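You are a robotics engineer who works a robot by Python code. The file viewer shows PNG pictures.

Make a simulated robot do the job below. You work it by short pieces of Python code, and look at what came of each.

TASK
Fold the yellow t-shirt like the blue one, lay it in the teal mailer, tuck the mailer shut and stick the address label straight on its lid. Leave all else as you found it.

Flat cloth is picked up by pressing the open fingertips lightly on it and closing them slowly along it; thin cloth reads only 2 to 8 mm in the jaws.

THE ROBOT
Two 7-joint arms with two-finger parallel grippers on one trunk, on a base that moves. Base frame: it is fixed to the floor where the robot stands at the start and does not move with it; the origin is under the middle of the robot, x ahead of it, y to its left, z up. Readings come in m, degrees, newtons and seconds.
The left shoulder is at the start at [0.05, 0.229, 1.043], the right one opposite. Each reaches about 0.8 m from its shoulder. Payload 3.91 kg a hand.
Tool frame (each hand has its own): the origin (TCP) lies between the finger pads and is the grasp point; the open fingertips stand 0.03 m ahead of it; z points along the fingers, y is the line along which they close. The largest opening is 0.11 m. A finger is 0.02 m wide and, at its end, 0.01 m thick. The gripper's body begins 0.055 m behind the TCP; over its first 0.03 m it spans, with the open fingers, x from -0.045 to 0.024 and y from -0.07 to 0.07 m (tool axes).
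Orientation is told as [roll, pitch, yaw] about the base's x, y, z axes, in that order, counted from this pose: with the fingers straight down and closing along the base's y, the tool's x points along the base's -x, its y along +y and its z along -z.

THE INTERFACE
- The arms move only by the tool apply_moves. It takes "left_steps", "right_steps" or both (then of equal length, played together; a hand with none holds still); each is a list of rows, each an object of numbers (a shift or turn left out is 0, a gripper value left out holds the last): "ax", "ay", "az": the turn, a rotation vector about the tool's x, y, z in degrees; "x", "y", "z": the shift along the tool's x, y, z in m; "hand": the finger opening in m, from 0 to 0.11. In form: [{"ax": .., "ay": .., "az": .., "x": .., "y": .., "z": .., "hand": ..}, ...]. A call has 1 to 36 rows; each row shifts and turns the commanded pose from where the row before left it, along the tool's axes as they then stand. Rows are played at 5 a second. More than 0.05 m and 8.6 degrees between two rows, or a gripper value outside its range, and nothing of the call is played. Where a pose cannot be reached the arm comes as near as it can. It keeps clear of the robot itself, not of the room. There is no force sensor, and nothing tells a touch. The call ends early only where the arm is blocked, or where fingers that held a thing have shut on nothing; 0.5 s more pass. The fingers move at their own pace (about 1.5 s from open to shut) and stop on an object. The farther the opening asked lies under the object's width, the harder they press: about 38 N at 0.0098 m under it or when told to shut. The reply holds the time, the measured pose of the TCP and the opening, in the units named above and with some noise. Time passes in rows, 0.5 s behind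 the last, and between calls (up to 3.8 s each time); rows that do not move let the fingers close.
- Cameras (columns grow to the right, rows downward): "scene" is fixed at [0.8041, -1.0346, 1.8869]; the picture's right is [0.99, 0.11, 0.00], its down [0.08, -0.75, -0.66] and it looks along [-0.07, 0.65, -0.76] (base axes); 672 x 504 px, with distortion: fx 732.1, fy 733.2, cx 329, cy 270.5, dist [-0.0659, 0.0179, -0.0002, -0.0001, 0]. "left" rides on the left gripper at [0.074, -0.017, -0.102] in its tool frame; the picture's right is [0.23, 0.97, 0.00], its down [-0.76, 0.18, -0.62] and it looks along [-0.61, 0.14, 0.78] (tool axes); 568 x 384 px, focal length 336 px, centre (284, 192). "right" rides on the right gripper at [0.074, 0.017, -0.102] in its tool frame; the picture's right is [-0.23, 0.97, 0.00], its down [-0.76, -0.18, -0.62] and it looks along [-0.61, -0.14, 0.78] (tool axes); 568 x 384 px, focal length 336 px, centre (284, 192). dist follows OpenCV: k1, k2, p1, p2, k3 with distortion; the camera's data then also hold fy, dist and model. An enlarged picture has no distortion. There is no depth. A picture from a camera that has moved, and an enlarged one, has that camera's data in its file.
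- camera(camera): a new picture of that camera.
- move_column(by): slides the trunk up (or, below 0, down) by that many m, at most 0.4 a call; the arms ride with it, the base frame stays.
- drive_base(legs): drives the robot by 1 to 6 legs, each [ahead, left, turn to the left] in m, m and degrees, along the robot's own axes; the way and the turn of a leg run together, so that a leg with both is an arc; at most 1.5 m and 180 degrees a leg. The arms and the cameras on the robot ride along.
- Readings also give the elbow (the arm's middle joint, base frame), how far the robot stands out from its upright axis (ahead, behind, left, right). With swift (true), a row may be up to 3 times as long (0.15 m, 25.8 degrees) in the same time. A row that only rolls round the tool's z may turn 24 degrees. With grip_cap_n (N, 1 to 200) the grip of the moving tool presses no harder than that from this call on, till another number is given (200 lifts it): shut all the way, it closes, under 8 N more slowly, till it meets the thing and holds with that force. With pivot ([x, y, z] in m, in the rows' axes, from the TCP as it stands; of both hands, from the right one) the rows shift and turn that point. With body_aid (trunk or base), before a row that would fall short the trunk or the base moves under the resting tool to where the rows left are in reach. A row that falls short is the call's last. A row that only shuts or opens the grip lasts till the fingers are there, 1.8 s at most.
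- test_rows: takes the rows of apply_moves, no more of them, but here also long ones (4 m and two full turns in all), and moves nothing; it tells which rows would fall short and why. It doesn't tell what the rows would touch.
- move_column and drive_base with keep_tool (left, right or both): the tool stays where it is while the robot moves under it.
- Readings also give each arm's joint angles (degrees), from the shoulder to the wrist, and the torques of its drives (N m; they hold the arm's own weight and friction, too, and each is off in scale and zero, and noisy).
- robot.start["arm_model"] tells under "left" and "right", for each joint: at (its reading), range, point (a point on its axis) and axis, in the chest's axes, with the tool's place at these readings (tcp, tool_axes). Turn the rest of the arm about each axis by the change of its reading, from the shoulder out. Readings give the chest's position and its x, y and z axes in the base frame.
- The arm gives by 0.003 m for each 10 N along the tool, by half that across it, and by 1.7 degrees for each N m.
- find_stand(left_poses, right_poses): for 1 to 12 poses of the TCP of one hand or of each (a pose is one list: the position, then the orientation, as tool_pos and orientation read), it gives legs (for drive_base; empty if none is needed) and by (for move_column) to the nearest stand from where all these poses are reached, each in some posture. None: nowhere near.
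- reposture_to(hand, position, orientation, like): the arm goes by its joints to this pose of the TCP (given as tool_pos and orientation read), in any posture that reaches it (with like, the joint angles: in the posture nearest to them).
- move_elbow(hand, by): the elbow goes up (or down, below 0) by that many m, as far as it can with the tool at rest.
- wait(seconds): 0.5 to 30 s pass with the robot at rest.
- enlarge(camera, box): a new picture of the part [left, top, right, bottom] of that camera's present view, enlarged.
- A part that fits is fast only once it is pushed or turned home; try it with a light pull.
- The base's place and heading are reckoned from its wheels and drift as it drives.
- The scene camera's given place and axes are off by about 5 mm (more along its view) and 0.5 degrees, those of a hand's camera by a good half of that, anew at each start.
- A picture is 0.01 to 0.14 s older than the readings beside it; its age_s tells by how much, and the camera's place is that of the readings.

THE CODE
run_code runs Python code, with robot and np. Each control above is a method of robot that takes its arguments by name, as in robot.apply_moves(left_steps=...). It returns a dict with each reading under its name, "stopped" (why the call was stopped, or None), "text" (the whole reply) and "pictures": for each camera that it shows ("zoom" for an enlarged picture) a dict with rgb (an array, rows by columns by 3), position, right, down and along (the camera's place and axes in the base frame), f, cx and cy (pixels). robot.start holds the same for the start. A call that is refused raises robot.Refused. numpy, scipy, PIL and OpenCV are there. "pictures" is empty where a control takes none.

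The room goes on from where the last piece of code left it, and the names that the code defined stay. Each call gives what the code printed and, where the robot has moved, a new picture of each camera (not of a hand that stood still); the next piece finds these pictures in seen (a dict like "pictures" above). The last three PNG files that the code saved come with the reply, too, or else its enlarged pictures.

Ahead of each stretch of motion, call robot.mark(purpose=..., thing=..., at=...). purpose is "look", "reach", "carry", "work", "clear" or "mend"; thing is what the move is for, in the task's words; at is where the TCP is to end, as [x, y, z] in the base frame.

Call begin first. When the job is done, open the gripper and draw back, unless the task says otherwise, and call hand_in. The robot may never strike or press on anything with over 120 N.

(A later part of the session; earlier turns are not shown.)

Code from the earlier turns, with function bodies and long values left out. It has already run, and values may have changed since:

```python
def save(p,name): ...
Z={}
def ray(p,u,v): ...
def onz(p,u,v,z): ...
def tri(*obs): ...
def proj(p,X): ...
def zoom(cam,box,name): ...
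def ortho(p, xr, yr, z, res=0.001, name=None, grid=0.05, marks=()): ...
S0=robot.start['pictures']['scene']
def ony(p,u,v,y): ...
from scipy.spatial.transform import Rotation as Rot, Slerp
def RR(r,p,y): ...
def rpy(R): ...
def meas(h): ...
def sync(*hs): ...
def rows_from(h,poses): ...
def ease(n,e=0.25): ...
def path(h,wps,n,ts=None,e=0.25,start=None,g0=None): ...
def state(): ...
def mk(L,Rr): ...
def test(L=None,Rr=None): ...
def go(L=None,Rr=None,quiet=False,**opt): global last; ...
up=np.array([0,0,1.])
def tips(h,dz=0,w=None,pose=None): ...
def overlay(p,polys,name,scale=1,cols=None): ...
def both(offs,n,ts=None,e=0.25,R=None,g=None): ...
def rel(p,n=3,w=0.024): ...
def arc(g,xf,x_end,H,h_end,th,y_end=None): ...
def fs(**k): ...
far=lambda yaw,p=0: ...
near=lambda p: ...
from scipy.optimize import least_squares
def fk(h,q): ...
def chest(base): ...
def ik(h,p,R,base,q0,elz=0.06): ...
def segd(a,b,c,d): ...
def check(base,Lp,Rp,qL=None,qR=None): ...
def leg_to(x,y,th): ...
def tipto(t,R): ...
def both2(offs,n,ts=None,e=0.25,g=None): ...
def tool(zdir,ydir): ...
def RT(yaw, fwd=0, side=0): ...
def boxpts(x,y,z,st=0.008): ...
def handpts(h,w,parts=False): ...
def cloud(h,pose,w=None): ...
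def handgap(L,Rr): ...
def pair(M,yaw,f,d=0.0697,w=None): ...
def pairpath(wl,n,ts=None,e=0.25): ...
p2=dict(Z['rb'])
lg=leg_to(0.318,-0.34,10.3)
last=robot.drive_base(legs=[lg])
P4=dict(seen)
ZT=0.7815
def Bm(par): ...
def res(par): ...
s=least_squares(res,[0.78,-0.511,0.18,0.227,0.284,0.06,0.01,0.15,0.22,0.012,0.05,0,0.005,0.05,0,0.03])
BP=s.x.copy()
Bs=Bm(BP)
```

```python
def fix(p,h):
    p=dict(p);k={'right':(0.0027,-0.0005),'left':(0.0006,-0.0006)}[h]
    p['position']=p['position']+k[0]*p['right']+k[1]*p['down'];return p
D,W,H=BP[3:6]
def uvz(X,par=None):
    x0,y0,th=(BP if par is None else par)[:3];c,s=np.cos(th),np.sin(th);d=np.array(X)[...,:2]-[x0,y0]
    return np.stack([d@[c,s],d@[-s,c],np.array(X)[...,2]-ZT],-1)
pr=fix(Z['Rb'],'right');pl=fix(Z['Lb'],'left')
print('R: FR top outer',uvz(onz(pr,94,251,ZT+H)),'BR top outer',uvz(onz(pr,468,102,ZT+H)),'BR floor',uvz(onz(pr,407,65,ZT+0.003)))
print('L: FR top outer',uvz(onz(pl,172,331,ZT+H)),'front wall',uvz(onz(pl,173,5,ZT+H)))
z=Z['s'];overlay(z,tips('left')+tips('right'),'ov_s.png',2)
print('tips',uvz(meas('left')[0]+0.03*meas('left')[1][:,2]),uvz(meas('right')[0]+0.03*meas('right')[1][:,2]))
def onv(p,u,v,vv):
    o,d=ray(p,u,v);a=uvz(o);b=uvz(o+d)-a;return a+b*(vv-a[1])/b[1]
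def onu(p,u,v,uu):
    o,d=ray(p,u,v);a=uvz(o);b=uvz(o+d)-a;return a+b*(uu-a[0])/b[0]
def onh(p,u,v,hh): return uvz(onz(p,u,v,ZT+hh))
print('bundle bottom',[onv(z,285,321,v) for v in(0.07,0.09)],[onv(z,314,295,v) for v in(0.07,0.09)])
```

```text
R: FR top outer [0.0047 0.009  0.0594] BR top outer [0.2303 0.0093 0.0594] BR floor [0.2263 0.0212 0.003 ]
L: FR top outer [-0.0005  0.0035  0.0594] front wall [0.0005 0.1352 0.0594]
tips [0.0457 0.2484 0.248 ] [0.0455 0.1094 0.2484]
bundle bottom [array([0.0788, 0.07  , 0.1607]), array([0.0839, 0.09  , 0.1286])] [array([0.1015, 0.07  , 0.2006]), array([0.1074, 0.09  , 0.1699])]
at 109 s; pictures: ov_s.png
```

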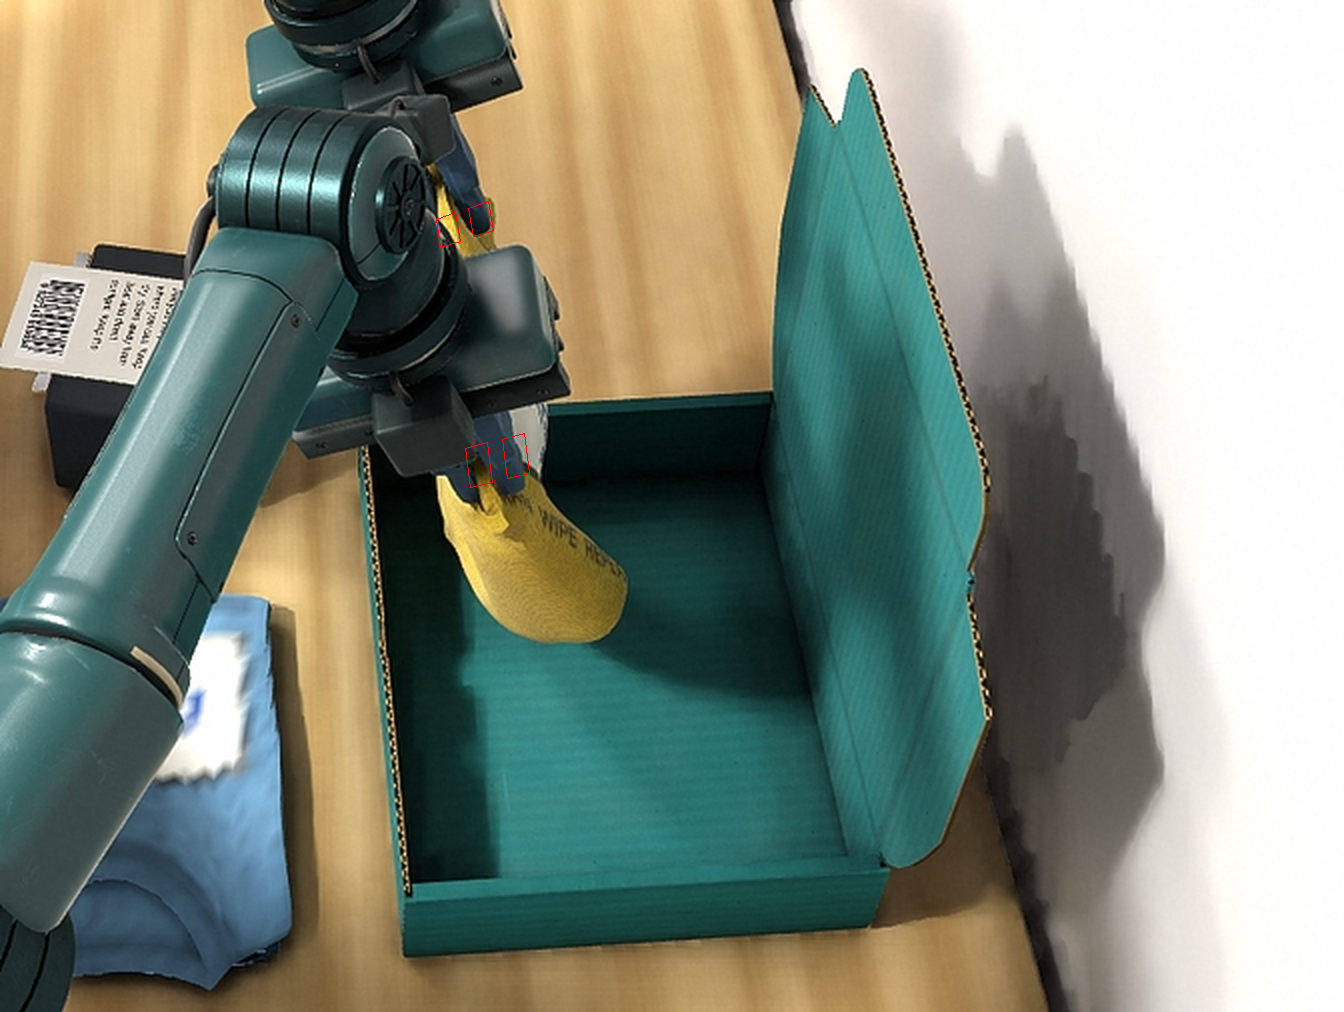

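```python
TH=np.degrees(BP[2])
def bw(u,v,h,f): return (Bs(u,v,h),TH,f)
L,Rr=pairpath([bw(0.115,0.146,0.205,22),bw(0.153,0.141,0.162,23),bw(0.146,0.141,0.138,21),bw(0.118,0.141,0.108,17)],20,ts=[0.35,0.6,0.75,1],e=0.18)
print(min(handgap(L,Rr)));test(L,Rr)
robot.mark(purpose='carry',thing='yellow t-shirt',at=list(Bs(0.058,0.07,0.05)))
go(L,Rr);
zoom('scene',[330,280,520,480],'s');
```

```text
0.014
left_steps 20 max step 0.0152 0.92
right_steps 20 max step 0.0152 0.92
every row is in reach
left [ 0.8487 -0.2821  0.918 ] [17.0, -6.2, -79.6] w 0.0065 err mm [-0.2 -0.3 -0. ] deg 0.2
   q [111.7, 7.2, -109.8, 79.5, 100.5, -66.5, -18.8] tq [15.77, 1.93, 5.56, -0.91, -0.14, 0.14, 0.07] elb [0.6079, -0.0399, 1.1501]
right [ 0.8749 -0.4249  0.9175] [16.8, 5.8, -79.7] w 0.0068 err mm [-0.1 -0.1 -0.5] deg 0.3
   q [110.2, 42.0, -107.3, 97.4, -86.1, 70.3, -34.2] tq [12.54, -1.91, 6.55, -1.27, -0.24, -0.2, -0.21] elb [0.6708, -0.7111, 1.121]
t 113.3 base [0.3198, -0.3464, 10.7] chest [0.3186, -0.3462, 1.0419] stopped None
at 113 s; pictures: scene, right, left, z_s.png
```

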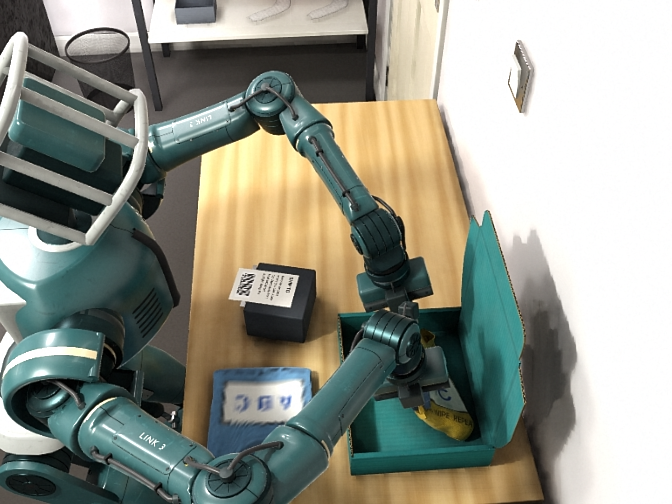

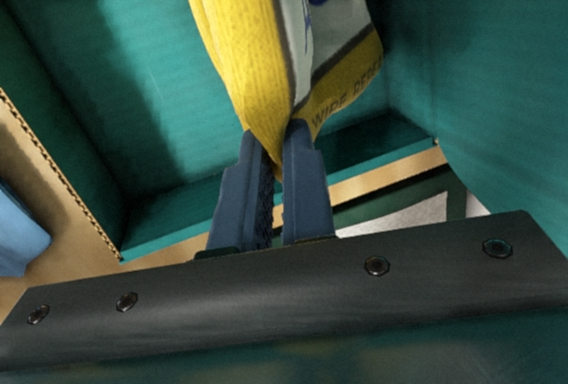

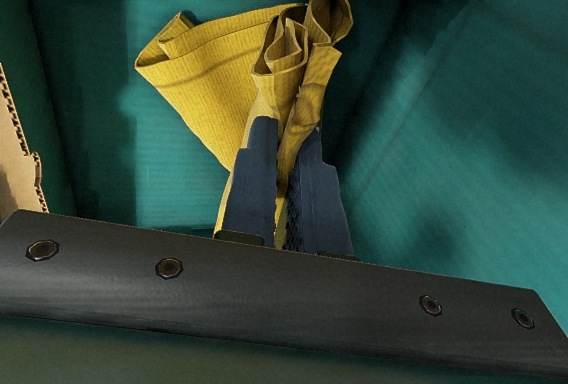

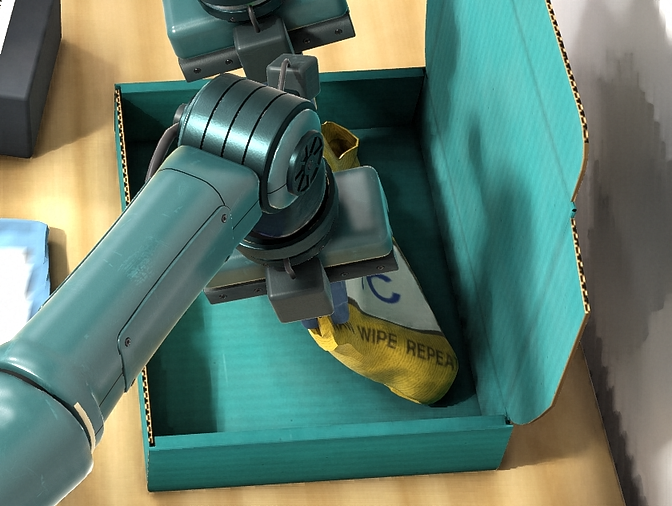

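```python
P5=dict(seen)
a=zoom('left',[110,0,380,183],'a');zoom('right',[160,0,420,176],'b2');zoom('scene',[385,315,490,450],'s');
pl=fix(P5['left'],'left')
for q in[(135,68),(182,12),(230,170),(262,10),(305,3)]:print(q,onh(pl,*q,0.008))
print('in hang',[onv(fix(P4['left'],'left'),200,0,v) for v in(0.28,0.26)])
```

```text
(135, 68) [0.0543 0.1848 0.008 ]
(182, 12) [0.0804 0.2222 0.008 ]
(230, 170) [0.1262 0.1    0.008 ]
(262, 10) [0.1261 0.2313 0.008 ]
(305, 3) [0.1518 0.2399 0.008 ]
in hang [array([0.016 , 0.28  , 0.1848]), array([0.028 , 0.26  , 0.1195])]
at 113 s; pictures: z_a.png, z_b2.png, z_s.png
```

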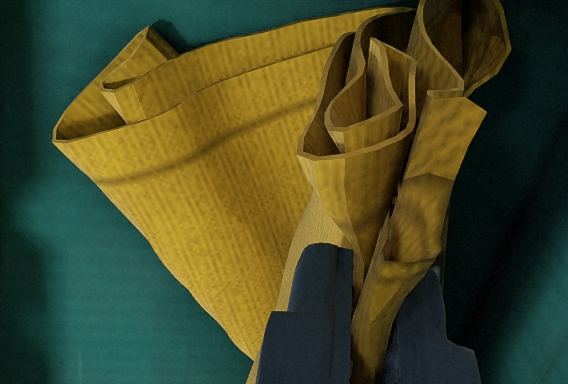

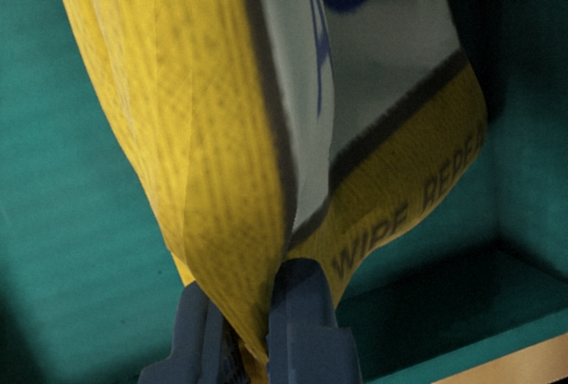

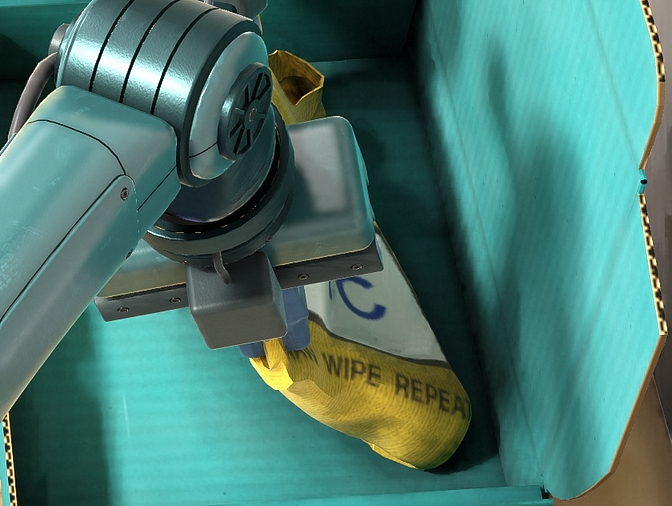

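```python
L,Rr=pairpath([bw(0.112,0.141,0.16,24),bw(0.11,0.141,0.21,35)],9,ts=[0.5,1])
test(L,Rr)
robot.mark(purpose='mend',thing='yellow t-shirt',at=list(Rr[-1][0]))
go(L,Rr);
zoom('scene',[330,250,520,450],'s');zoom('left',[110,0,380,183],'a');
```

```text
left_steps 9 max step 0.014 2.98
right_steps 9 max step 0.014 2.98
every row is in reach
left [ 0.8326 -0.286   1.0155] [34.8, -5.9, -79.5] w 0.0065 err mm [-0.2 -0.8 -0.4] deg 0.2
   q [126.5, 9.0, -109.9, 91.7, 91.8, -65.5, -4.8] tq [13.85, 2.7, 4.96, -2.11, -0.46, 0.07, 0.02] elb [0.5688, -0.0371, 1.2201]
right [ 0.8589 -0.4271  1.0157] [35.0, 5.9, -79.6] w 0.0068 err mm [ 0.1  0.3 -0.2] deg 0.1
   q [121.5, 47.6, -104.5, 110.3, -96.3, 70.6, -23.0] tq [10.99, -2.32, 6.58, -1.49, -0.69, -0.47, -0.09] elb [0.6379, -0.7392, 1.154]
t 115.6 base [0.3198, -0.3464, 10.7] chest [0.3187, -0.3463, 1.0416] stopped None
at 116 s; pictures: scene, right, left, z_s.png, z_a.png
```

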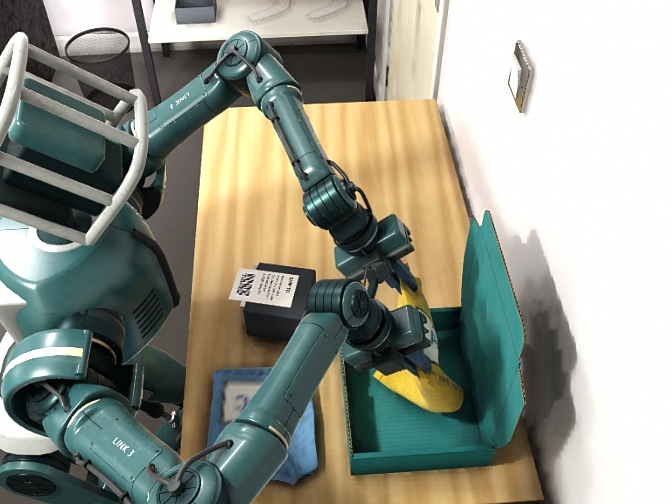

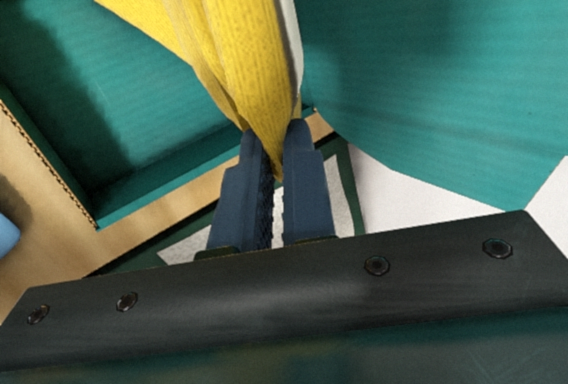

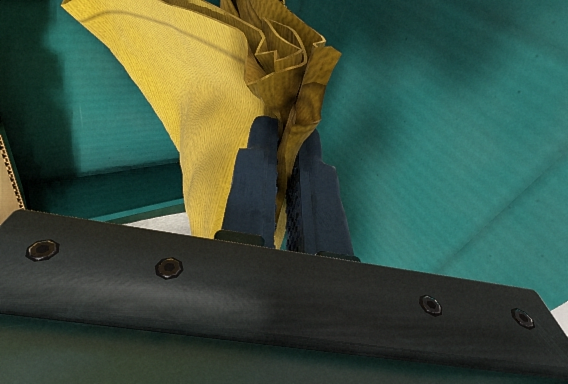

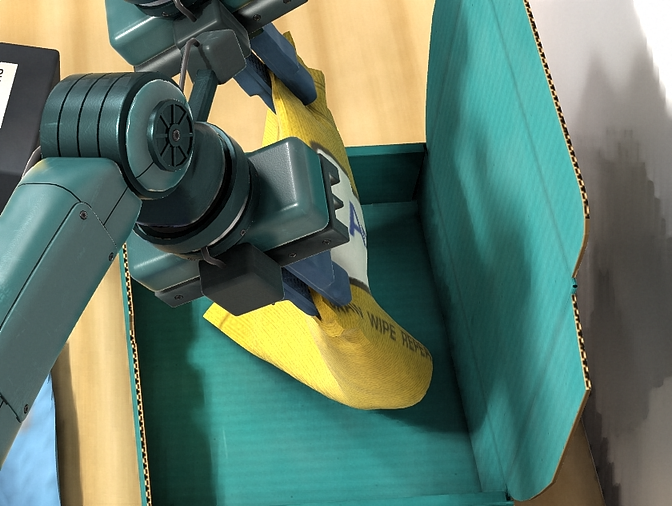

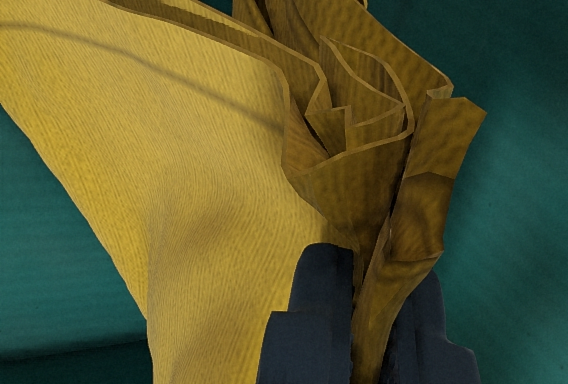

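```python
P6=dict(seen)
pl=fix(P6['left'],'left');pr=fix(P6['right'],'right')
X,e=tri((Z['s'],203,318),(pl,60,8));print('corner',uvz(X),e)
print('fold bottom',[onv(Z['s'],385,409,v) for v in(0.03,0.05,0.07)],[onv(Z['s'],432,375,v) for v in(0.05,0.07,0.09)])
# lower edge of the flared half: left camera line x scene line
def plane(p,a,b):
    o,d1=ray(p,*a);_,d2=ray(p,*b);n=np.cross(d1,d2);return o,n/np.linalg.norm(n)
def onplane(p,u,v,pl_):
    o,d=ray(p,u,v);return o+d*((pl_[0]-o)@pl_[1])/(d@pl_[1])
pp=plane(pl,(60,8),(180,153))
for q in[(203,318),(250,352),(300,381),(340,402)]:print(q,uvz(onplane(Z['s'],*q,pp)))
zoom('left',[40,0,340,203],'a');zoom('right',[60,0,340,190],'b2');zoom('scene',[365,270,475,420],'s2');
```

```text
corner [0.0553 0.1811 0.0055] [0.0001, 0.0001]
fold bottom [array([0.1433, 0.03  , 0.1306]), array([0.1511, 0.05  , 0.0951]), array([0.1589, 0.07  , 0.0595])] [array([0.1753, 0.05  , 0.1328]), array([0.184 , 0.07  , 0.0986]), array([0.1926, 0.09  , 0.0644])]
(203, 318) [0.0554 0.1809 0.0058]
(250, 352) [0.0828 0.1421 0.0205]
(300, 381) [0.1102 0.1049 0.0415]
(340, 402) [0.1308 0.0772 0.0593]
at 116 s; pictures: z_a.png, z_b2.png, z_s2.png
```

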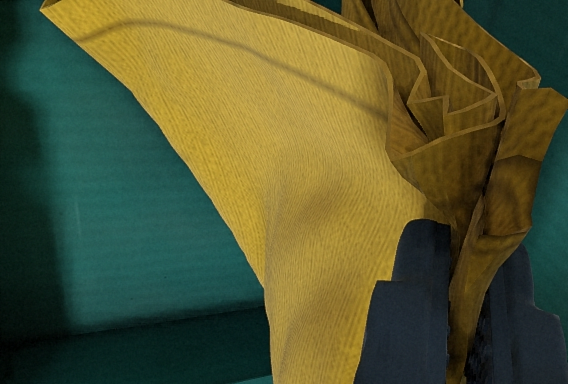

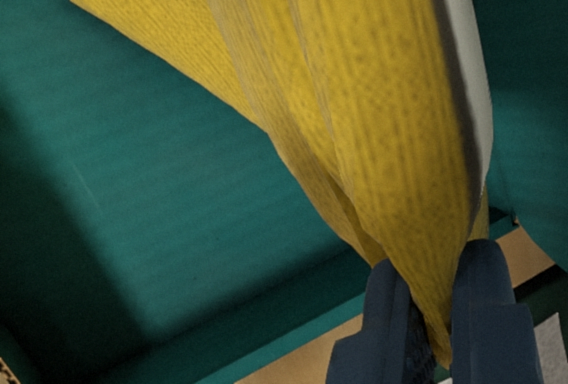

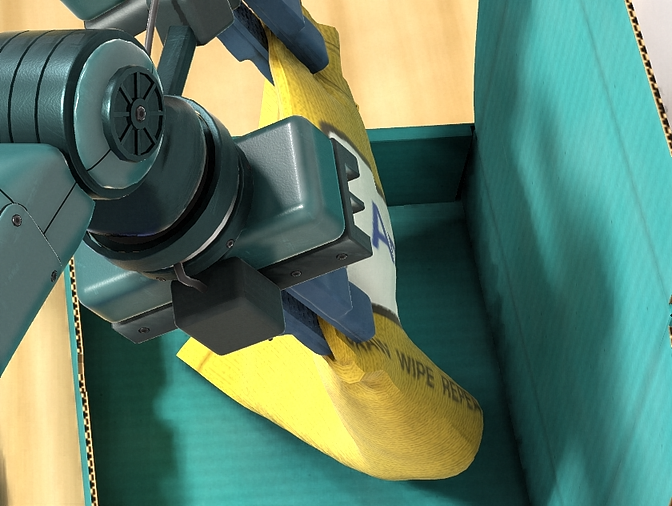

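```python
L,Rr=pairpath([bw(0.125,0.141,0.245,35),bw(0.172,0.141,0.25,35)],8,ts=[0.5,1])
test(L,Rr)
robot.mark(purpose='mend',thing='yellow t-shirt',at=list(Rr[-1][0]))
go(L,Rr);
zoom('scene',[380,240,520,430],'s');zoom('left',[60,0,380,216],'a');zoom('right',[60,0,340,190],'b2');
```

```text
left_steps 8 max step 0.0156 0.0
right_steps 8 max step 0.0156 0.0
every row is in reach
left [ 0.8935 -0.2748  1.0549] [35.0, -5.9, -79.7] w 0.0065 err mm [-0.3 -0.8 -1. ] deg 0.1
   q [123.7, 5.2, -108.1, 72.8, 96.3, -67.6, -20.3] tq [15.95, 3.64, 4.2, -1.74, -0.67, 0.33, 0.14] elb [0.5821, -0.0549, 1.2089]
right [ 0.9196 -0.4166  1.0555] [35.0, 5.9, -79.6] w 0.0068 err mm [-0.2 -0.4 -0.4] deg 0.1
   q [121.1, 39.8, -103.0, 91.8, -90.7, 70.7, -34.6] tq [12.05, -1.85, 6.68, -1.63, -0.66, -0.54, -0.08] elb [0.6559, -0.703, 1.168]
t 118.2 base [0.3198, -0.3464, 10.7] chest [0.3186, -0.3463, 1.0418] stopped None
at 119 s; pictures: scene, right, left, z_s.png, z_a.png, z_b2.png
```

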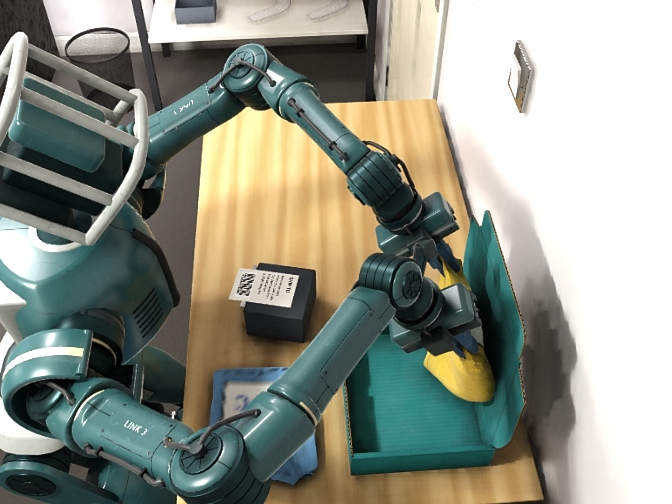

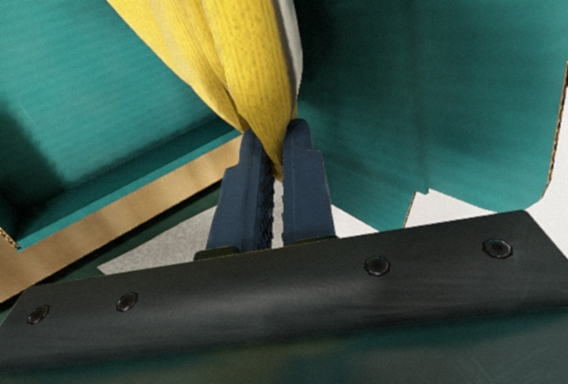

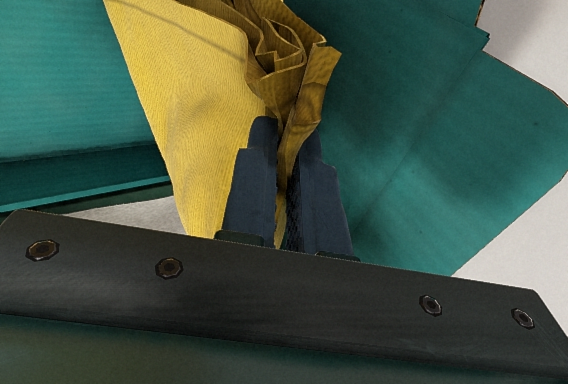

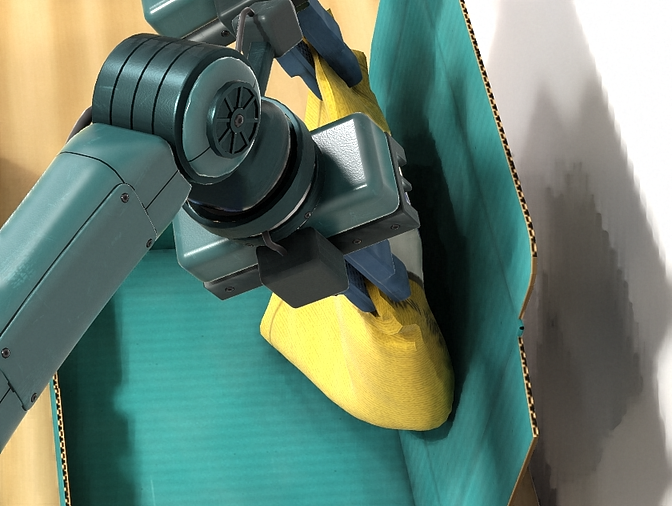

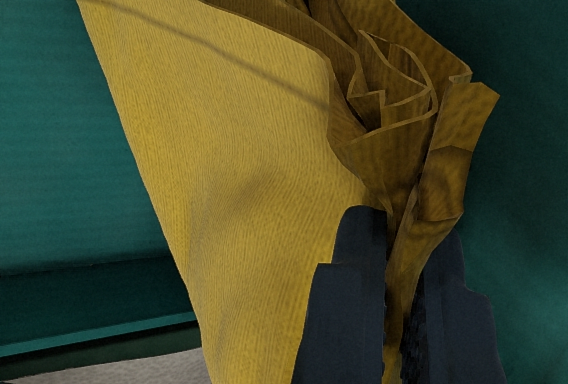

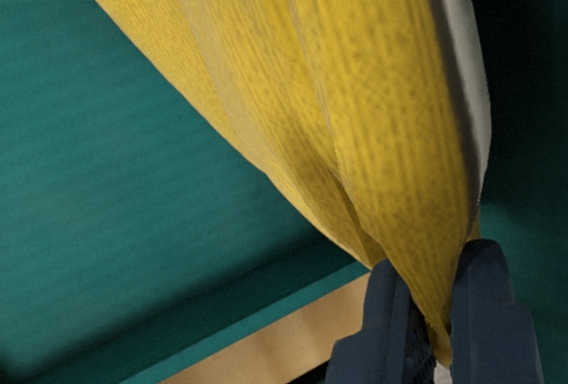

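```python
pl=fix(seen['left'],'left')
pp=plane(pl,(104,0),(170,180))
for q in[(261,333),(300,372),(345,410),(380,426)]:print(q,uvz(onplane(Z['s'],*q,pp)))
```

```text
(261, 333) [ 0.1482  0.2038 -0.0041]
(300, 372) [0.1611 0.1467 0.0352]
(345, 410) [0.1734 0.0878 0.0837]
(380, 426) [0.1803 0.0475 0.1314]
at 119 s; pictures: none, as the robot has not moved
```

```python
L,Rr=pairpath([bw(0.192,0.141,0.226,35),bw(0.187,0.141,0.208,34),bw(0.145,0.141,0.187,28),bw(0.116,0.141,0.145,20)],16,ts=[0.25,0.4,0.7,1],e=0.15)
test(L,Rr)
robot.mark(purpose='carry',thing='yellow t-shirt',at=list(Bs(0.048,0.07,0.05)))
go(L,Rr);
zoom('scene',[350,270,510,460],'s');zoom('left',[100,0,420,216],'a');
```

```text
left_steps 16 max step 0.0117 1.87
right_steps 16 max step 0.0117 1.87
every row is in reach
left [ 0.8453 -0.2832  0.9542] [19.9, -6.2, -79.7] w 0.0065 err mm [-0.1 -0.7 -0.3] deg 0.2
   q [115.7, 7.9, -108.2, 81.3, 100.5, -68.2, -17.5] tq [14.98, 2.89, 5.11, -0.8, -0.35, 0.21, 0.12] elb [0.5989, -0.0369, 1.1701]
right [ 0.8716 -0.4252  0.9546] [19.9, 6.1, -79.7] w 0.0068 err mm [0.  0.2 0.1] deg 0.2
   q [114.5, 43.0, -106.3, 99.2, -85.4, 71.8, -33.1] tq [11.72, -2.68, 6.76, -1.13, -0.34, -0.34, -0.12] elb [0.662, -0.7171, 1.135]
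t 122.4 base [0.3198, -0.3464, 10.7] chest [0.3187, -0.3462, 1.0412] stopped None
at 123 s; pictures: scene, right, left, z_s.png, z_a.png
```

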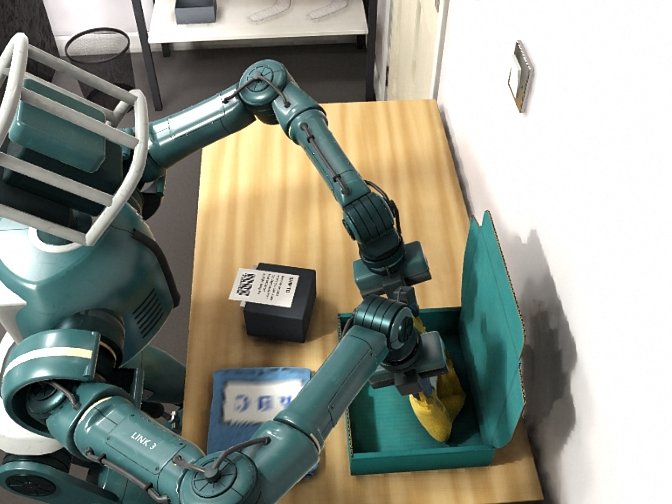

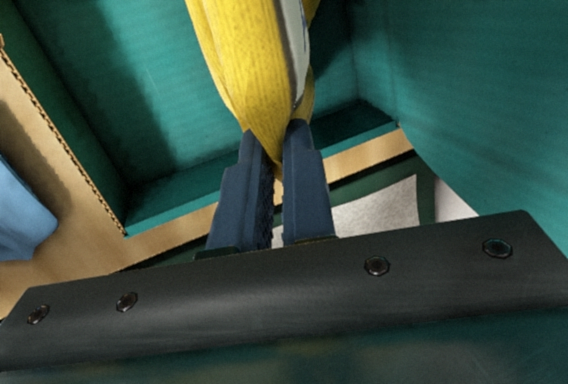

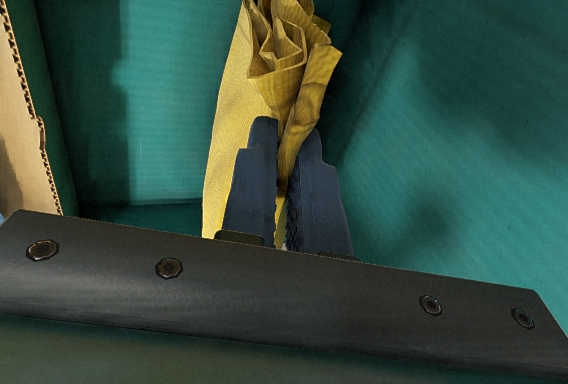

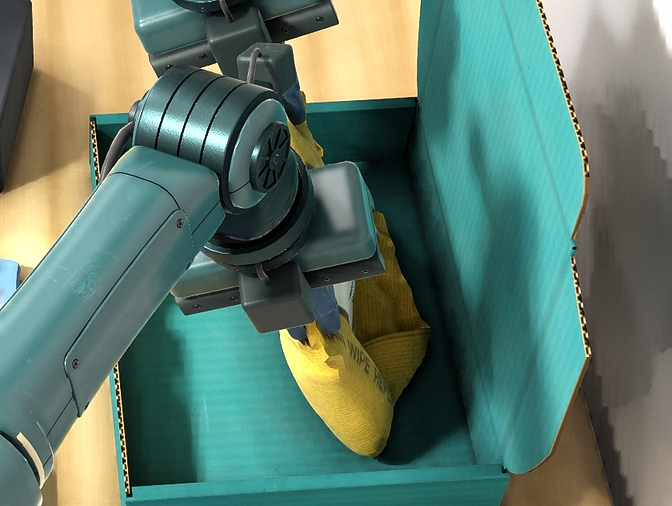

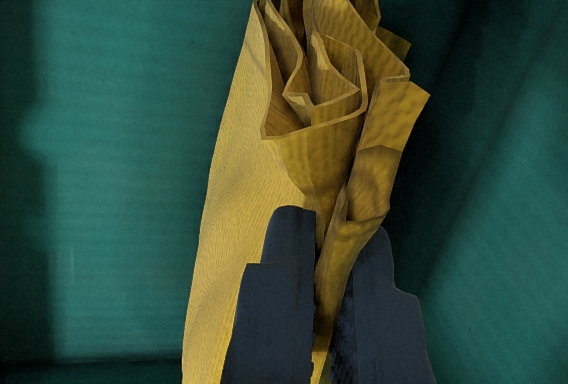

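```python
a=zoom('scene',[415,340,485,450],'s');zoom('right',[250,0,400,110],'b2');
for q in [(430,330)]:print(onh(Z['s'],*q,0.01))
```

```text
[0.2138 0.0956 0.01  ]
at 123 s; pictures: z_s.png, z_b2.png
```

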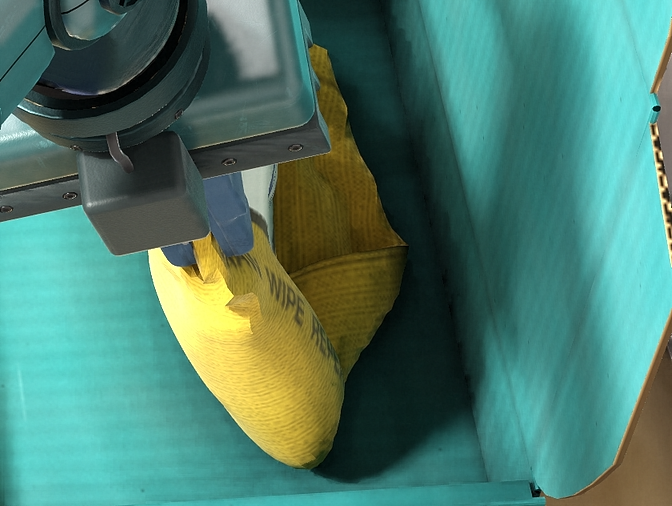

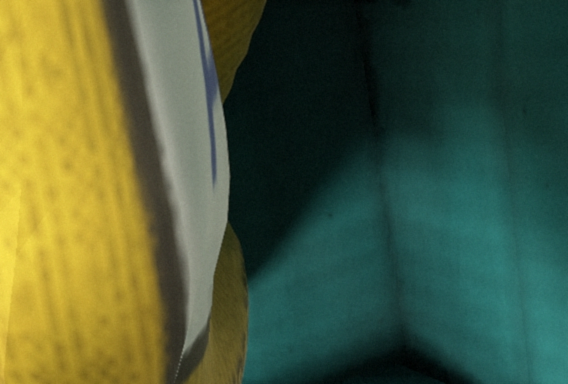

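```python
L,Rr=pairpath([bw(0.118,0.141,0.19,23),bw(0.128,0.141,0.236,25),bw(0.138,0.141,0.212,27),bw(0.168,0.141,0.185,30),bw(0.19,0.141,0.148,30),bw(0.15,0.141,0.12,24)],26,ts=[0.17,0.36,0.5,0.65,0.81,1],e=0.1)
test(L,Rr)
robot.mark(purpose='mend',thing='yellow t-shirt',at=list(Rr[-1][0]))
go(L,Rr);
zoom('scene',[350,270,510,460],'s');zoom('left',[100,0,420,216],'a');
pl=fix(robot.camera(camera='left')['pictures']['left'],'left')
```

```text
left_steps 26 max step 0.0133 1.31
right_steps 26 max step 0.0133 1.31
every row is in reach
left [ 0.8763 -0.2772  0.929 ] [24.1, -5.9, -79.6] w 0.0065 err mm [-0.7 -0.4  0.2] deg 0.1
   q [113.0, 5.9, -111.8, 77.4, 95.7, -63.3, -17.4] tq [15.46, 1.83, 5.29, -1.27, -0.35, 0.13, 0.05] elb [0.6071, -0.0472, 1.1558]
right [ 0.9033 -0.4198  0.9281] [24.3, 6.1, -79.8] w 0.0068 err mm [ 0.2 -0.2 -0.7] deg 0.4
   q [110.0, 41.4, -106.9, 95.9, -92.3, 66.2, -32.5] tq [12.53, -1.48, 6.82, -1.12, -0.33, -0.25, -0.2] elb [0.6731, -0.7081, 1.12]
t 128.6 base [0.3198, -0.3464, 10.7] chest [0.3185, -0.3463, 1.0415] stopped None
at 129 s; pictures: scene, right, left, z_s.png, z_a.png
```

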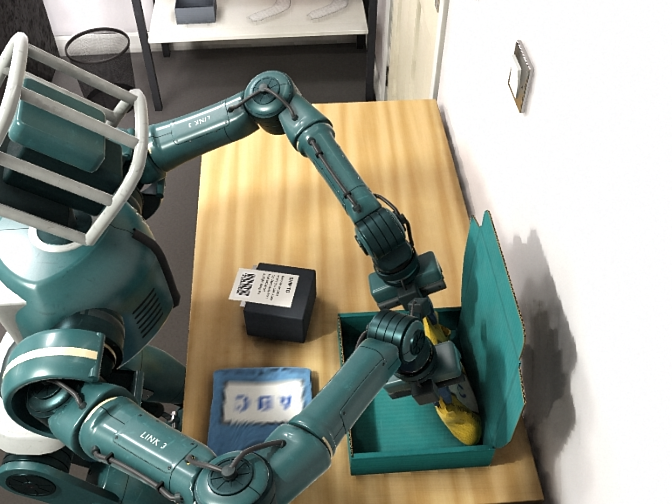

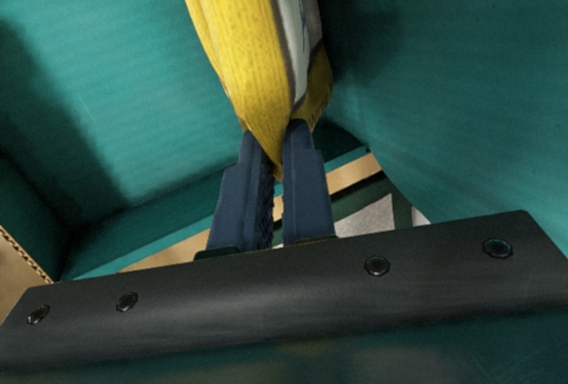

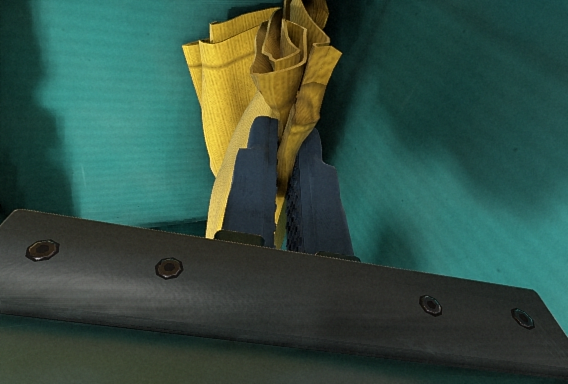

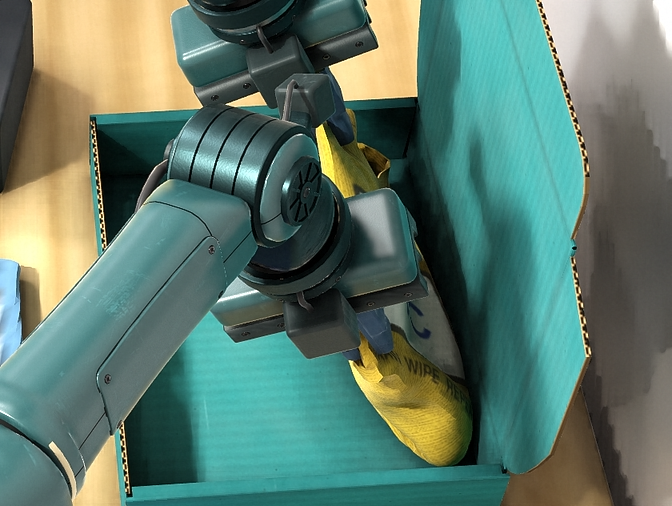

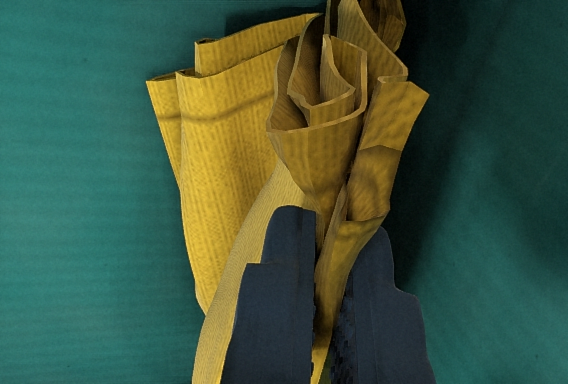

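```python
pl=fix(Z['a'],'left')
for q in[(147,81),(178,72),(196,42),(320,14),(197,310)]:print(q,onh(pl,*q,0.008))
L,Rr=pairpath([bw(0.105,0.141,0.088,16),bw(0.07,0.141,0.052,9),bw(0.052,0.141,0.026,3)],13,e=0.2)
test(L,Rr)
robot.mark(purpose='carry',thing='yellow t-shirt',at=list(Rr[-1][0]))
go(L,Rr);
zoom('scene',[330,270,510,480],'s');
```

```text
(147, 81) [0.1273 0.1996 0.008 ]
(178, 72) [0.1379 0.204  0.008 ]
(196, 42) [0.1431 0.2152 0.008 ]
(320, 14) [0.1874 0.2309 0.008 ]
(197, 310) [0.1596 0.084  0.008 ]
left_steps 13 max step 0.0124 2.06
right_steps 13 max step 0.0124 2.06
every row is in reach
left [ 0.7902 -0.2928  0.8374] [3.0, -5.8, -79.8] w 0.0065 err mm [-0.8 -0.5  0.1] deg 0.3
   q [104.3, 7.6, -111.8, 84.0, 105.9, -66.0, -18.7] tq [14.99, 1.02, 5.3, -0.25, 0.13, -0.11, 0.08] elb [0.619, -0.0352, 1.111]
right [ 0.8166 -0.4358  0.8365] [3.0, 5.7, -79.5] w 0.0068 err mm [-0.6 -0.2 -0.8] deg 0.3
   q [103.0, 43.6, -110.2, 102.0, -82.2, 70.8, -34.1] tq [11.87, -1.61, 6.17, -0.33, -0.1, -0.01, -0.11] elb [0.6749, -0.717, 1.0891]
t 131.9 base [0.3198, -0.3464, 10.7] chest [0.3185, -0.3463, 1.0423] stopped None
at 132 s; pictures: scene, right, left, z_s.png
```

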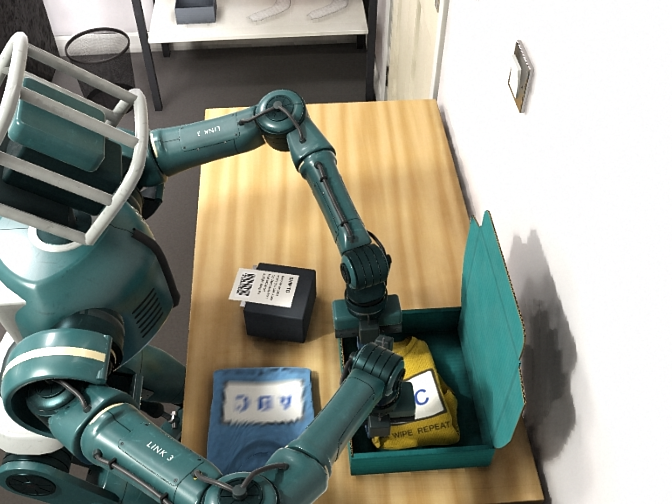

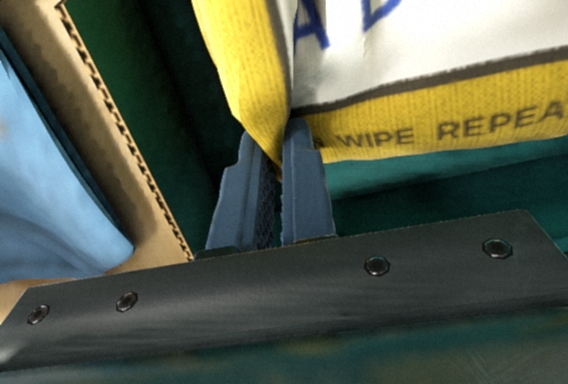

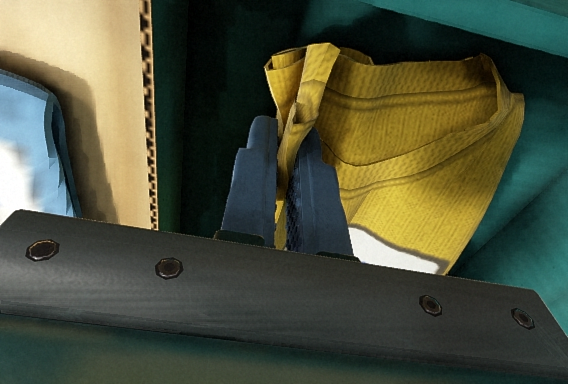

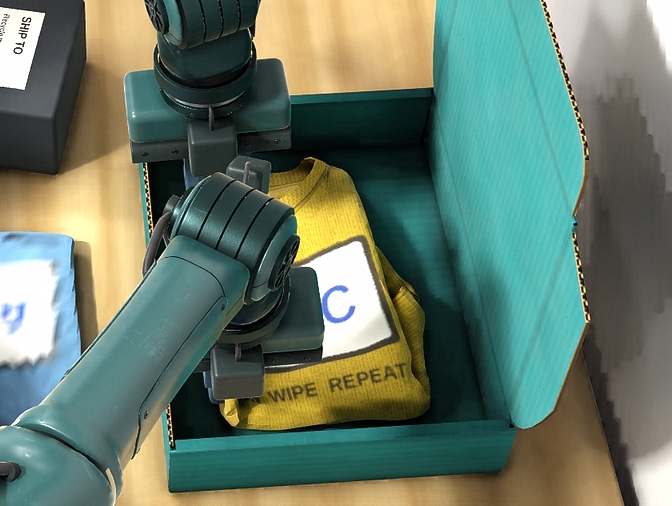

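```python
pl=fix(seen['left'],'left');pr=fix(seen['right'],'right')
for q,h in[((487,55),0.025),((524,95),0.02),((265,68),0.025),((325,44),0.04)]:print('L',q,onh(pl,*q,h))
for q,h in[((330,163),0.025),((560,137),0.022)]:print('R',q,onh(pr,*q,h))
for q,h in[((235,428),0.02),((428,412),0.015),((424,315),0.015),((350,175),0.02),((372,240),0.025)]:print('S',q,onh(Z['s'],*q,h))
```

```text
L (487, 55) [0.1173 0.264  0.025 ]
L (524, 95) [0.1477 0.251  0.02  ]
L (265, 68) [0.0371 0.2411 0.025 ]
L (325, 44) [0.0531 0.2597 0.04  ]
R (330, 163) [0.0719 0.0563 0.025 ]
R (560, 137) [0.1775 0.0421 0.022 ]
S (235, 428) [0.0481 0.0335 0.02  ]
S (428, 412) [0.1821 0.0389 0.015 ]
S (424, 315) [0.1934 0.1146 0.015 ]
S (350, 175) [0.1585 0.2357 0.02  ]
S (372, 240) [0.1645 0.1736 0.025 ]
at 132 s; pictures: none, as the robot has not moved
```

```python
def frame():
    global U,V,TH
    TH=np.degrees(BP[2]);U=np.array([np.cos(BP[2]),np.sin(BP[2]),0]);V=np.array([-U[1],U[0],0])
frame()
OFF={'right':np.array([0.004,0.009,0.001]),'left':np.array([0.0,0.003,0.001])}
def bv(a): return a[0]*U+a[1]*V+a[2]*up
def at(h,uvh): return Bm(BP)(*(np.array(uvh,float)+OFF[h]))
def tp(h,uvh,R,w=None,back=0): return (tipto(at(h,uvh),R)-back*R[:,2],R,w)
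HU,HH,LL=0.2253,0.0594,0.2209
VL,VR=0.2715,0.0127
def flap_pose(g,w,back=0,d=0.018,v=0.13):
    gr=np.radians(g);R=RT(TH,g,0)
    return tp('right',(HU-d*np.sin(gr),v,HH+LL+d*np.cos(gr)),R,w,back)
def wing_pose(h,b,w,back=0,d=0.018,s0=0.135,p=30,cam=None):
    sg=1 if h=='left' else -1;br,pr_=np.radians(b),np.radians(p)
    dv=np.array([-np.sin(br),sg*np.cos(br),0])
    z=bv(-dv*np.cos(pr_)+[0,0,-np.sin(pr_)]);x=bv(-dv*np.sin(pr_)+[0,0,np.cos(pr_)])*((-1 if h=='left' else 1) if cam is None else cam)
    R=np.stack([x,np.cross(z,x),z],1)
    return tp(h,np.array([HU,VL if h=='left' else VR,HH+s0])+d*dv,R,w,back)
a=[pair(*bw(0.051,0.138,0.025,3),w=0),pair(*bw(0.050,0.135,0.024,3),w=0),pair(*bw(0.048,0.135,0.024,3),w=0.014),pair(*bw(0.045,0.135,0.025,3),w=0.021),
   pair(*bw(0.042,0.135,0.031,2),w=0.021),pair(*bw(0.039,0.135,0.041,2),w=0.021),pair(*bw(0.038,0.135,0.055,2),w=0.021),pair(*bw(0.039,0.135,0.072,3),w=0.021)]
L=[x[0] for x in a];Rr=[x[1] for x in a]
L+=path('left',[tp('left',(0.06,0.25,0.15),RT(TH,12,-18),0.03),wing_pose('left',40,0.06,back=0.075)],18,start=L[-1][:2],g0=0.021,ts=[0.3,1],e=0.12)
Rr+=path('right',[tp('right',(0.06,0.07,0.19),RT(TH,12,5),0.03),tp('right',(0.12,0.11,0.33),RT(TH,22,2),0.05),flap_pose(28,0.06,back=0.05)],18,start=Rr[-1][:2],g0=0.021,ts=[0.3,0.75,1],e=0.12)
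print(handgap(L,Rr))
test(L,Rr)
def chk(h,poses,q=None):
    q=np.array(last[h+'_joint angles']) if q is None else q
    b=(*last['chest position'][:2],last['robot x, y, heading'][2],last['chest position'][2])
    for p in poses:
        q,e,pts=ik(h,p[0],p[1],b,q);print(h,np.round(q),round(e,1),'elbow',uvz(pts[3]),'wrist',uvz(pts[5]))
    return q
chk('right',Rr[::8]+[flap_pose(g,0) for g in(28,50,70,90,110,125)]+[wing_pose('right',b,0) for b in(90,65,40,65,90,105)]);
chk('left',L[::8]+[wing_pose('left',b,0) for b in(40,65,90,105)]);
```

```text
[0.016, 0.016, 0.016, 0.016, 0.016, 0.016, 0.016, 0.016, 0.022, 0.033, 0.047, 0.06, 0.074, 0.088, 0.103, 0.118, 0.133, 0.147, 0.158, 0.167, 0.172, 0.175, 0.177, 0.179, 0.18, 0.18]
left_steps 26 max step 0.0212 4.6
right_steps 26 max step 0.0253 1.83
every row is in reach
right [ 104.   44. -111.  102.  -82.   70.  -34.] 0.0 elbow [-0.142  -0.1852  0.3094] wrist [0.0395 0.0453 0.2435]
right [ 111.   46. -110.  105.  -77.   75.  -34.] 0.0 elbow [-0.1564 -0.1928  0.3362] wrist [0.0263 0.0433 0.3003]
right [ 128.   36. -104.   91.  -70.   87.  -36.] 0.0 elbow [-0.163  -0.1473  0.4205] wrist [0.0236 0.0813 0.4784]
right [ 129.   16. -106.   59.  -74.   85.  -48.] 0.0 elbow [-0.1327 -0.0473  0.4472] wrist [0.0879 0.1366 0.5364]
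right [ 124.   14. -110.   57.  -75.   79.  -49.] 0.0 elbow [-0.1169 -0.0382  0.4282] wrist [0.1176 0.139  0.4915]
right [ 125.   26. -108.   87. -104.   65.  -24.] 0.0 elbow [-0.1335 -0.1011  0.4199] wrist [0.047  0.139  0.4343]
right [ 118.   32. -106.  103. -138.   67.   -3.] 0.0 elbow [-0.1275 -0.1298  0.3825] wrist [0.0057 0.139  0.3627]
right [ 132.   20. -137.  110. -163.   67.   39.] 0.0 elbow [-0.1415 -0.0734  0.4476] wrist [-0.0087  0.139   0.2813]
right [ 129.    4. -146.  104. -163.   87.   55.] 36.2 elbow [-0.1204  0.0082  0.4418] wrist [-0.0019  0.1776  0.2235]
right [ 121.   -2. -146.   96. -163.  100.   59.] 65.2 elbow [-0.1     0.0384  0.4079] wrist [0.0143 0.2066 0.1865]
right [ 118.   48. -118.  107. -134.   52.   80.] 0.0 elbow [-0.174  -0.2015  0.3568] wrist [0.0208 0.0217 0.3054]
right [ 118.   58. -119.  100. -103.   26.   30.] 0.0 elbow [-0.207  -0.2346  0.3364] wrist [ 0.0403 -0.0664  0.3054]
right [ 99.  57. -96.  79. -49.  42. -44.] 0.0 elbow [-0.1897 -0.2325  0.288 ] wrist [ 0.0953 -0.138   0.3054]
right [ 106.   60. -102.  100. -105.   33.   27.] 0.0 elbow [-0.2046 -0.2408  0.3029] wrist [ 0.0403 -0.0664  0.3054]
right [ 108.   51. -105.  107. -136.   57.   74.] 0.0 elbow [-0.1699 -0.2102  0.3217] wrist [0.0208 0.0217 0.3054]
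right [ 110.   41. -107.  104. -137.   73.   89.] 0.0 elbow [-0.1388 -0.1725  0.3372] wrist [0.0279 0.0757 0.3054]
left [ 102.    8. -109.   83.  104.  -68.  -18.] 0.0 elbow [-0.0715  0.4993  0.3203] wrist [0.0395 0.2306 0.2435]
left [ 107.   10. -104.   87.  105.  -72.  -16.] 0.0 elbow [-0.0785  0.513   0.3439] wrist [0.0261 0.2351 0.2971]
left [ 114.   36. -101.  101.  106.  -57.  -13.] 0.0 elbow [-0.1335  0.6406  0.3638] wrist [0.0169 0.3803 0.368 ]
left [ 112.   47. -105.   98.  109.  -31.   -6.] 0.0 elbow [-0.1674  0.6913  0.3412] wrist [0.0473 0.4809 0.3463]
left [ 107.   36. -108.   87.  109.  -24.   -6.] 0.0 elbow [-0.1239  0.6422  0.3338] wrist [0.0913 0.4342 0.3055]
left [ 105.   32. -101.   98.   51.  -45.   64.] 0.0 elbow [-0.1107  0.6241  0.3257] wrist [0.0363 0.3627 0.3054]
left [ 106.   18. -102.   95.   44.  -72.   89.] 0.0 elbow [-0.0861  0.5548  0.3413] wrist [0.0168 0.2746 0.3054]
left [ 106.    8. -102.   85.   46.  -85.   97.] 0.0 elbow [-0.0769  0.5014  0.3427] wrist [0.0239 0.2206 0.3054]
at 132 s; pictures: scene
```

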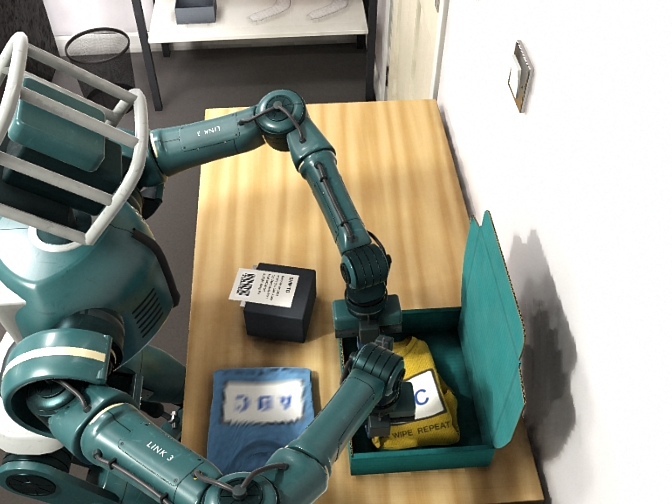

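```python
def flap_pose(g,w,back=0,d=0.023,v=0.06,sk=45):
    gr=np.radians(g);R=RT(TH,g,0)@Rot.from_euler('y',sk,degrees=True).as_matrix()
    return tp('right',(HU-d*np.sin(gr),v,HH+LL+d*np.cos(gr)),R,w,back)
print(flap_pose(0,0)[1][:,2]@V)
q0=np.array([128,36,-104,91,-70,87,-36.])
for sk,v in[(35,0.05),(45,0.06),(55,0.07)]:
    print(sk,v);chk('right',[flap_pose(g,0,sk=sk,v=v) for g in(30,50,70,85,100,115,130)],q0)
```

```text
0.7071067811865476
35 0.05
right [ 116.   39. -100.   62.  -52.   67.  -78.] 0.0 elbow [-0.1439 -0.1623  0.3703] wrist [ 0.1277 -0.0672  0.4573]
right [ 121.   51. -109.   84.  -58.   41.  -80.] 0.0 elbow [-0.187  -0.2094  0.3646] wrist [ 0.0736 -0.0672  0.4119]
right [ 123.   57. -118.   98.  -74.   15.  -77.] 0.0 elbow [-0.2128 -0.2324  0.354 ] wrist [ 0.0383 -0.0672  0.3508]
right [ 129.   55. -134.  103.  -59.  -11.  -99.] 0.0 elbow [-0.2168 -0.2294  0.3678] wrist [ 0.0268 -0.0672  0.299 ]
right [ 117.   57. -128.  103.  -70.  -26. -105.] 0.0 elbow [-0.2053 -0.2349  0.3316] wrist [ 0.0292 -0.0672  0.246 ]
right [ 106.   55. -124.   98.  -82.  -42. -107.] 0.0 elbow [-0.1857 -0.2275  0.3024] wrist [ 0.0451 -0.0672  0.1954]
right [  97.   50. -120.   88.  -91.  -57. -108.] 0.0 elbow [-0.1602 -0.2091  0.2755] wrist [ 0.0736 -0.0672  0.1507]
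45 0.06
right [112.  40. -95.  59. -44.  67. -85.] 0.0 elbow [-0.1376 -0.1648  0.3512] wrist [ 0.14   -0.0866  0.436 ]
right [ 115.   51. -103.   79.  -43.   43.  -96.] 0.0 elbow [-0.1773 -0.2092  0.3452] wrist [ 0.0925 -0.0866  0.3961]
right [ 111.   58. -104.   92.  -41.   22. -114.] 0.0 elbow [-0.1997 -0.2339  0.3208] wrist [ 0.0615 -0.0866  0.3424]
right [  95.   61.  -91.   96.  -34.   12. -140.] 0.0 elbow [-0.2042 -0.2435  0.2763] wrist [ 0.0514 -0.0866  0.2969]
right [  67.   58.  -61.   96.  -25.   12. -171.] 0.0 elbow [-0.2028 -0.2361  0.2012] wrist [ 0.0534 -0.0866  0.2503]
right [  40.   36.  -18.   91.  -60.   29. -171.] 0.0 elbow [-0.1942 -0.1573  0.0757] wrist [ 0.0674 -0.0866  0.2058]
right [  36.    8.   10.   91.  -90.   54. -171.] 34.4 elbow [-0.1756 -0.029   0.0252] wrist [ 0.0668 -0.081   0.1954]
55 0.07
right [106.  39. -91.  54. -36.  69. -93.] 0.0 elbow [-0.1288 -0.1621  0.331 ] wrist [ 0.1547 -0.1012  0.4105]
right [ 108.   49.  -98.   73.  -31.   48. -110.] 0.0 elbow [-0.1633 -0.2029  0.3261] wrist [ 0.115  -0.1012  0.3772]
right [ 104.   55.  -98.   83.  -22.   32. -135.] 0.0 elbow [-0.1834 -0.2253  0.3048] wrist [ 0.0891 -0.1012  0.3323]
right [  96.   58.  -92.   87.  -10.   26. -163.] 0.0 elbow [-0.1891 -0.233   0.278 ] wrist [ 0.0807 -0.1012  0.2943]
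right [  67.   54.  -57.   87.  -27.   28. -171.] 0.0 elbow [-0.1859 -0.2215  0.1924] wrist [ 0.0824 -0.1012  0.2554]
right [  43.   29.  -11.   83.  -65.   48. -171.] 0.0 elbow [-0.1693 -0.1271  0.0755] wrist [ 0.0941 -0.1012  0.2182]
right [  42.    9.   11.   86.  -90.   65. -171.] 39.0 elbow [-0.1549 -0.0318  0.0447] wrist [ 0.0851 -0.0946  0.2146]
at 132 s; pictures: none, as the robot has not moved
```

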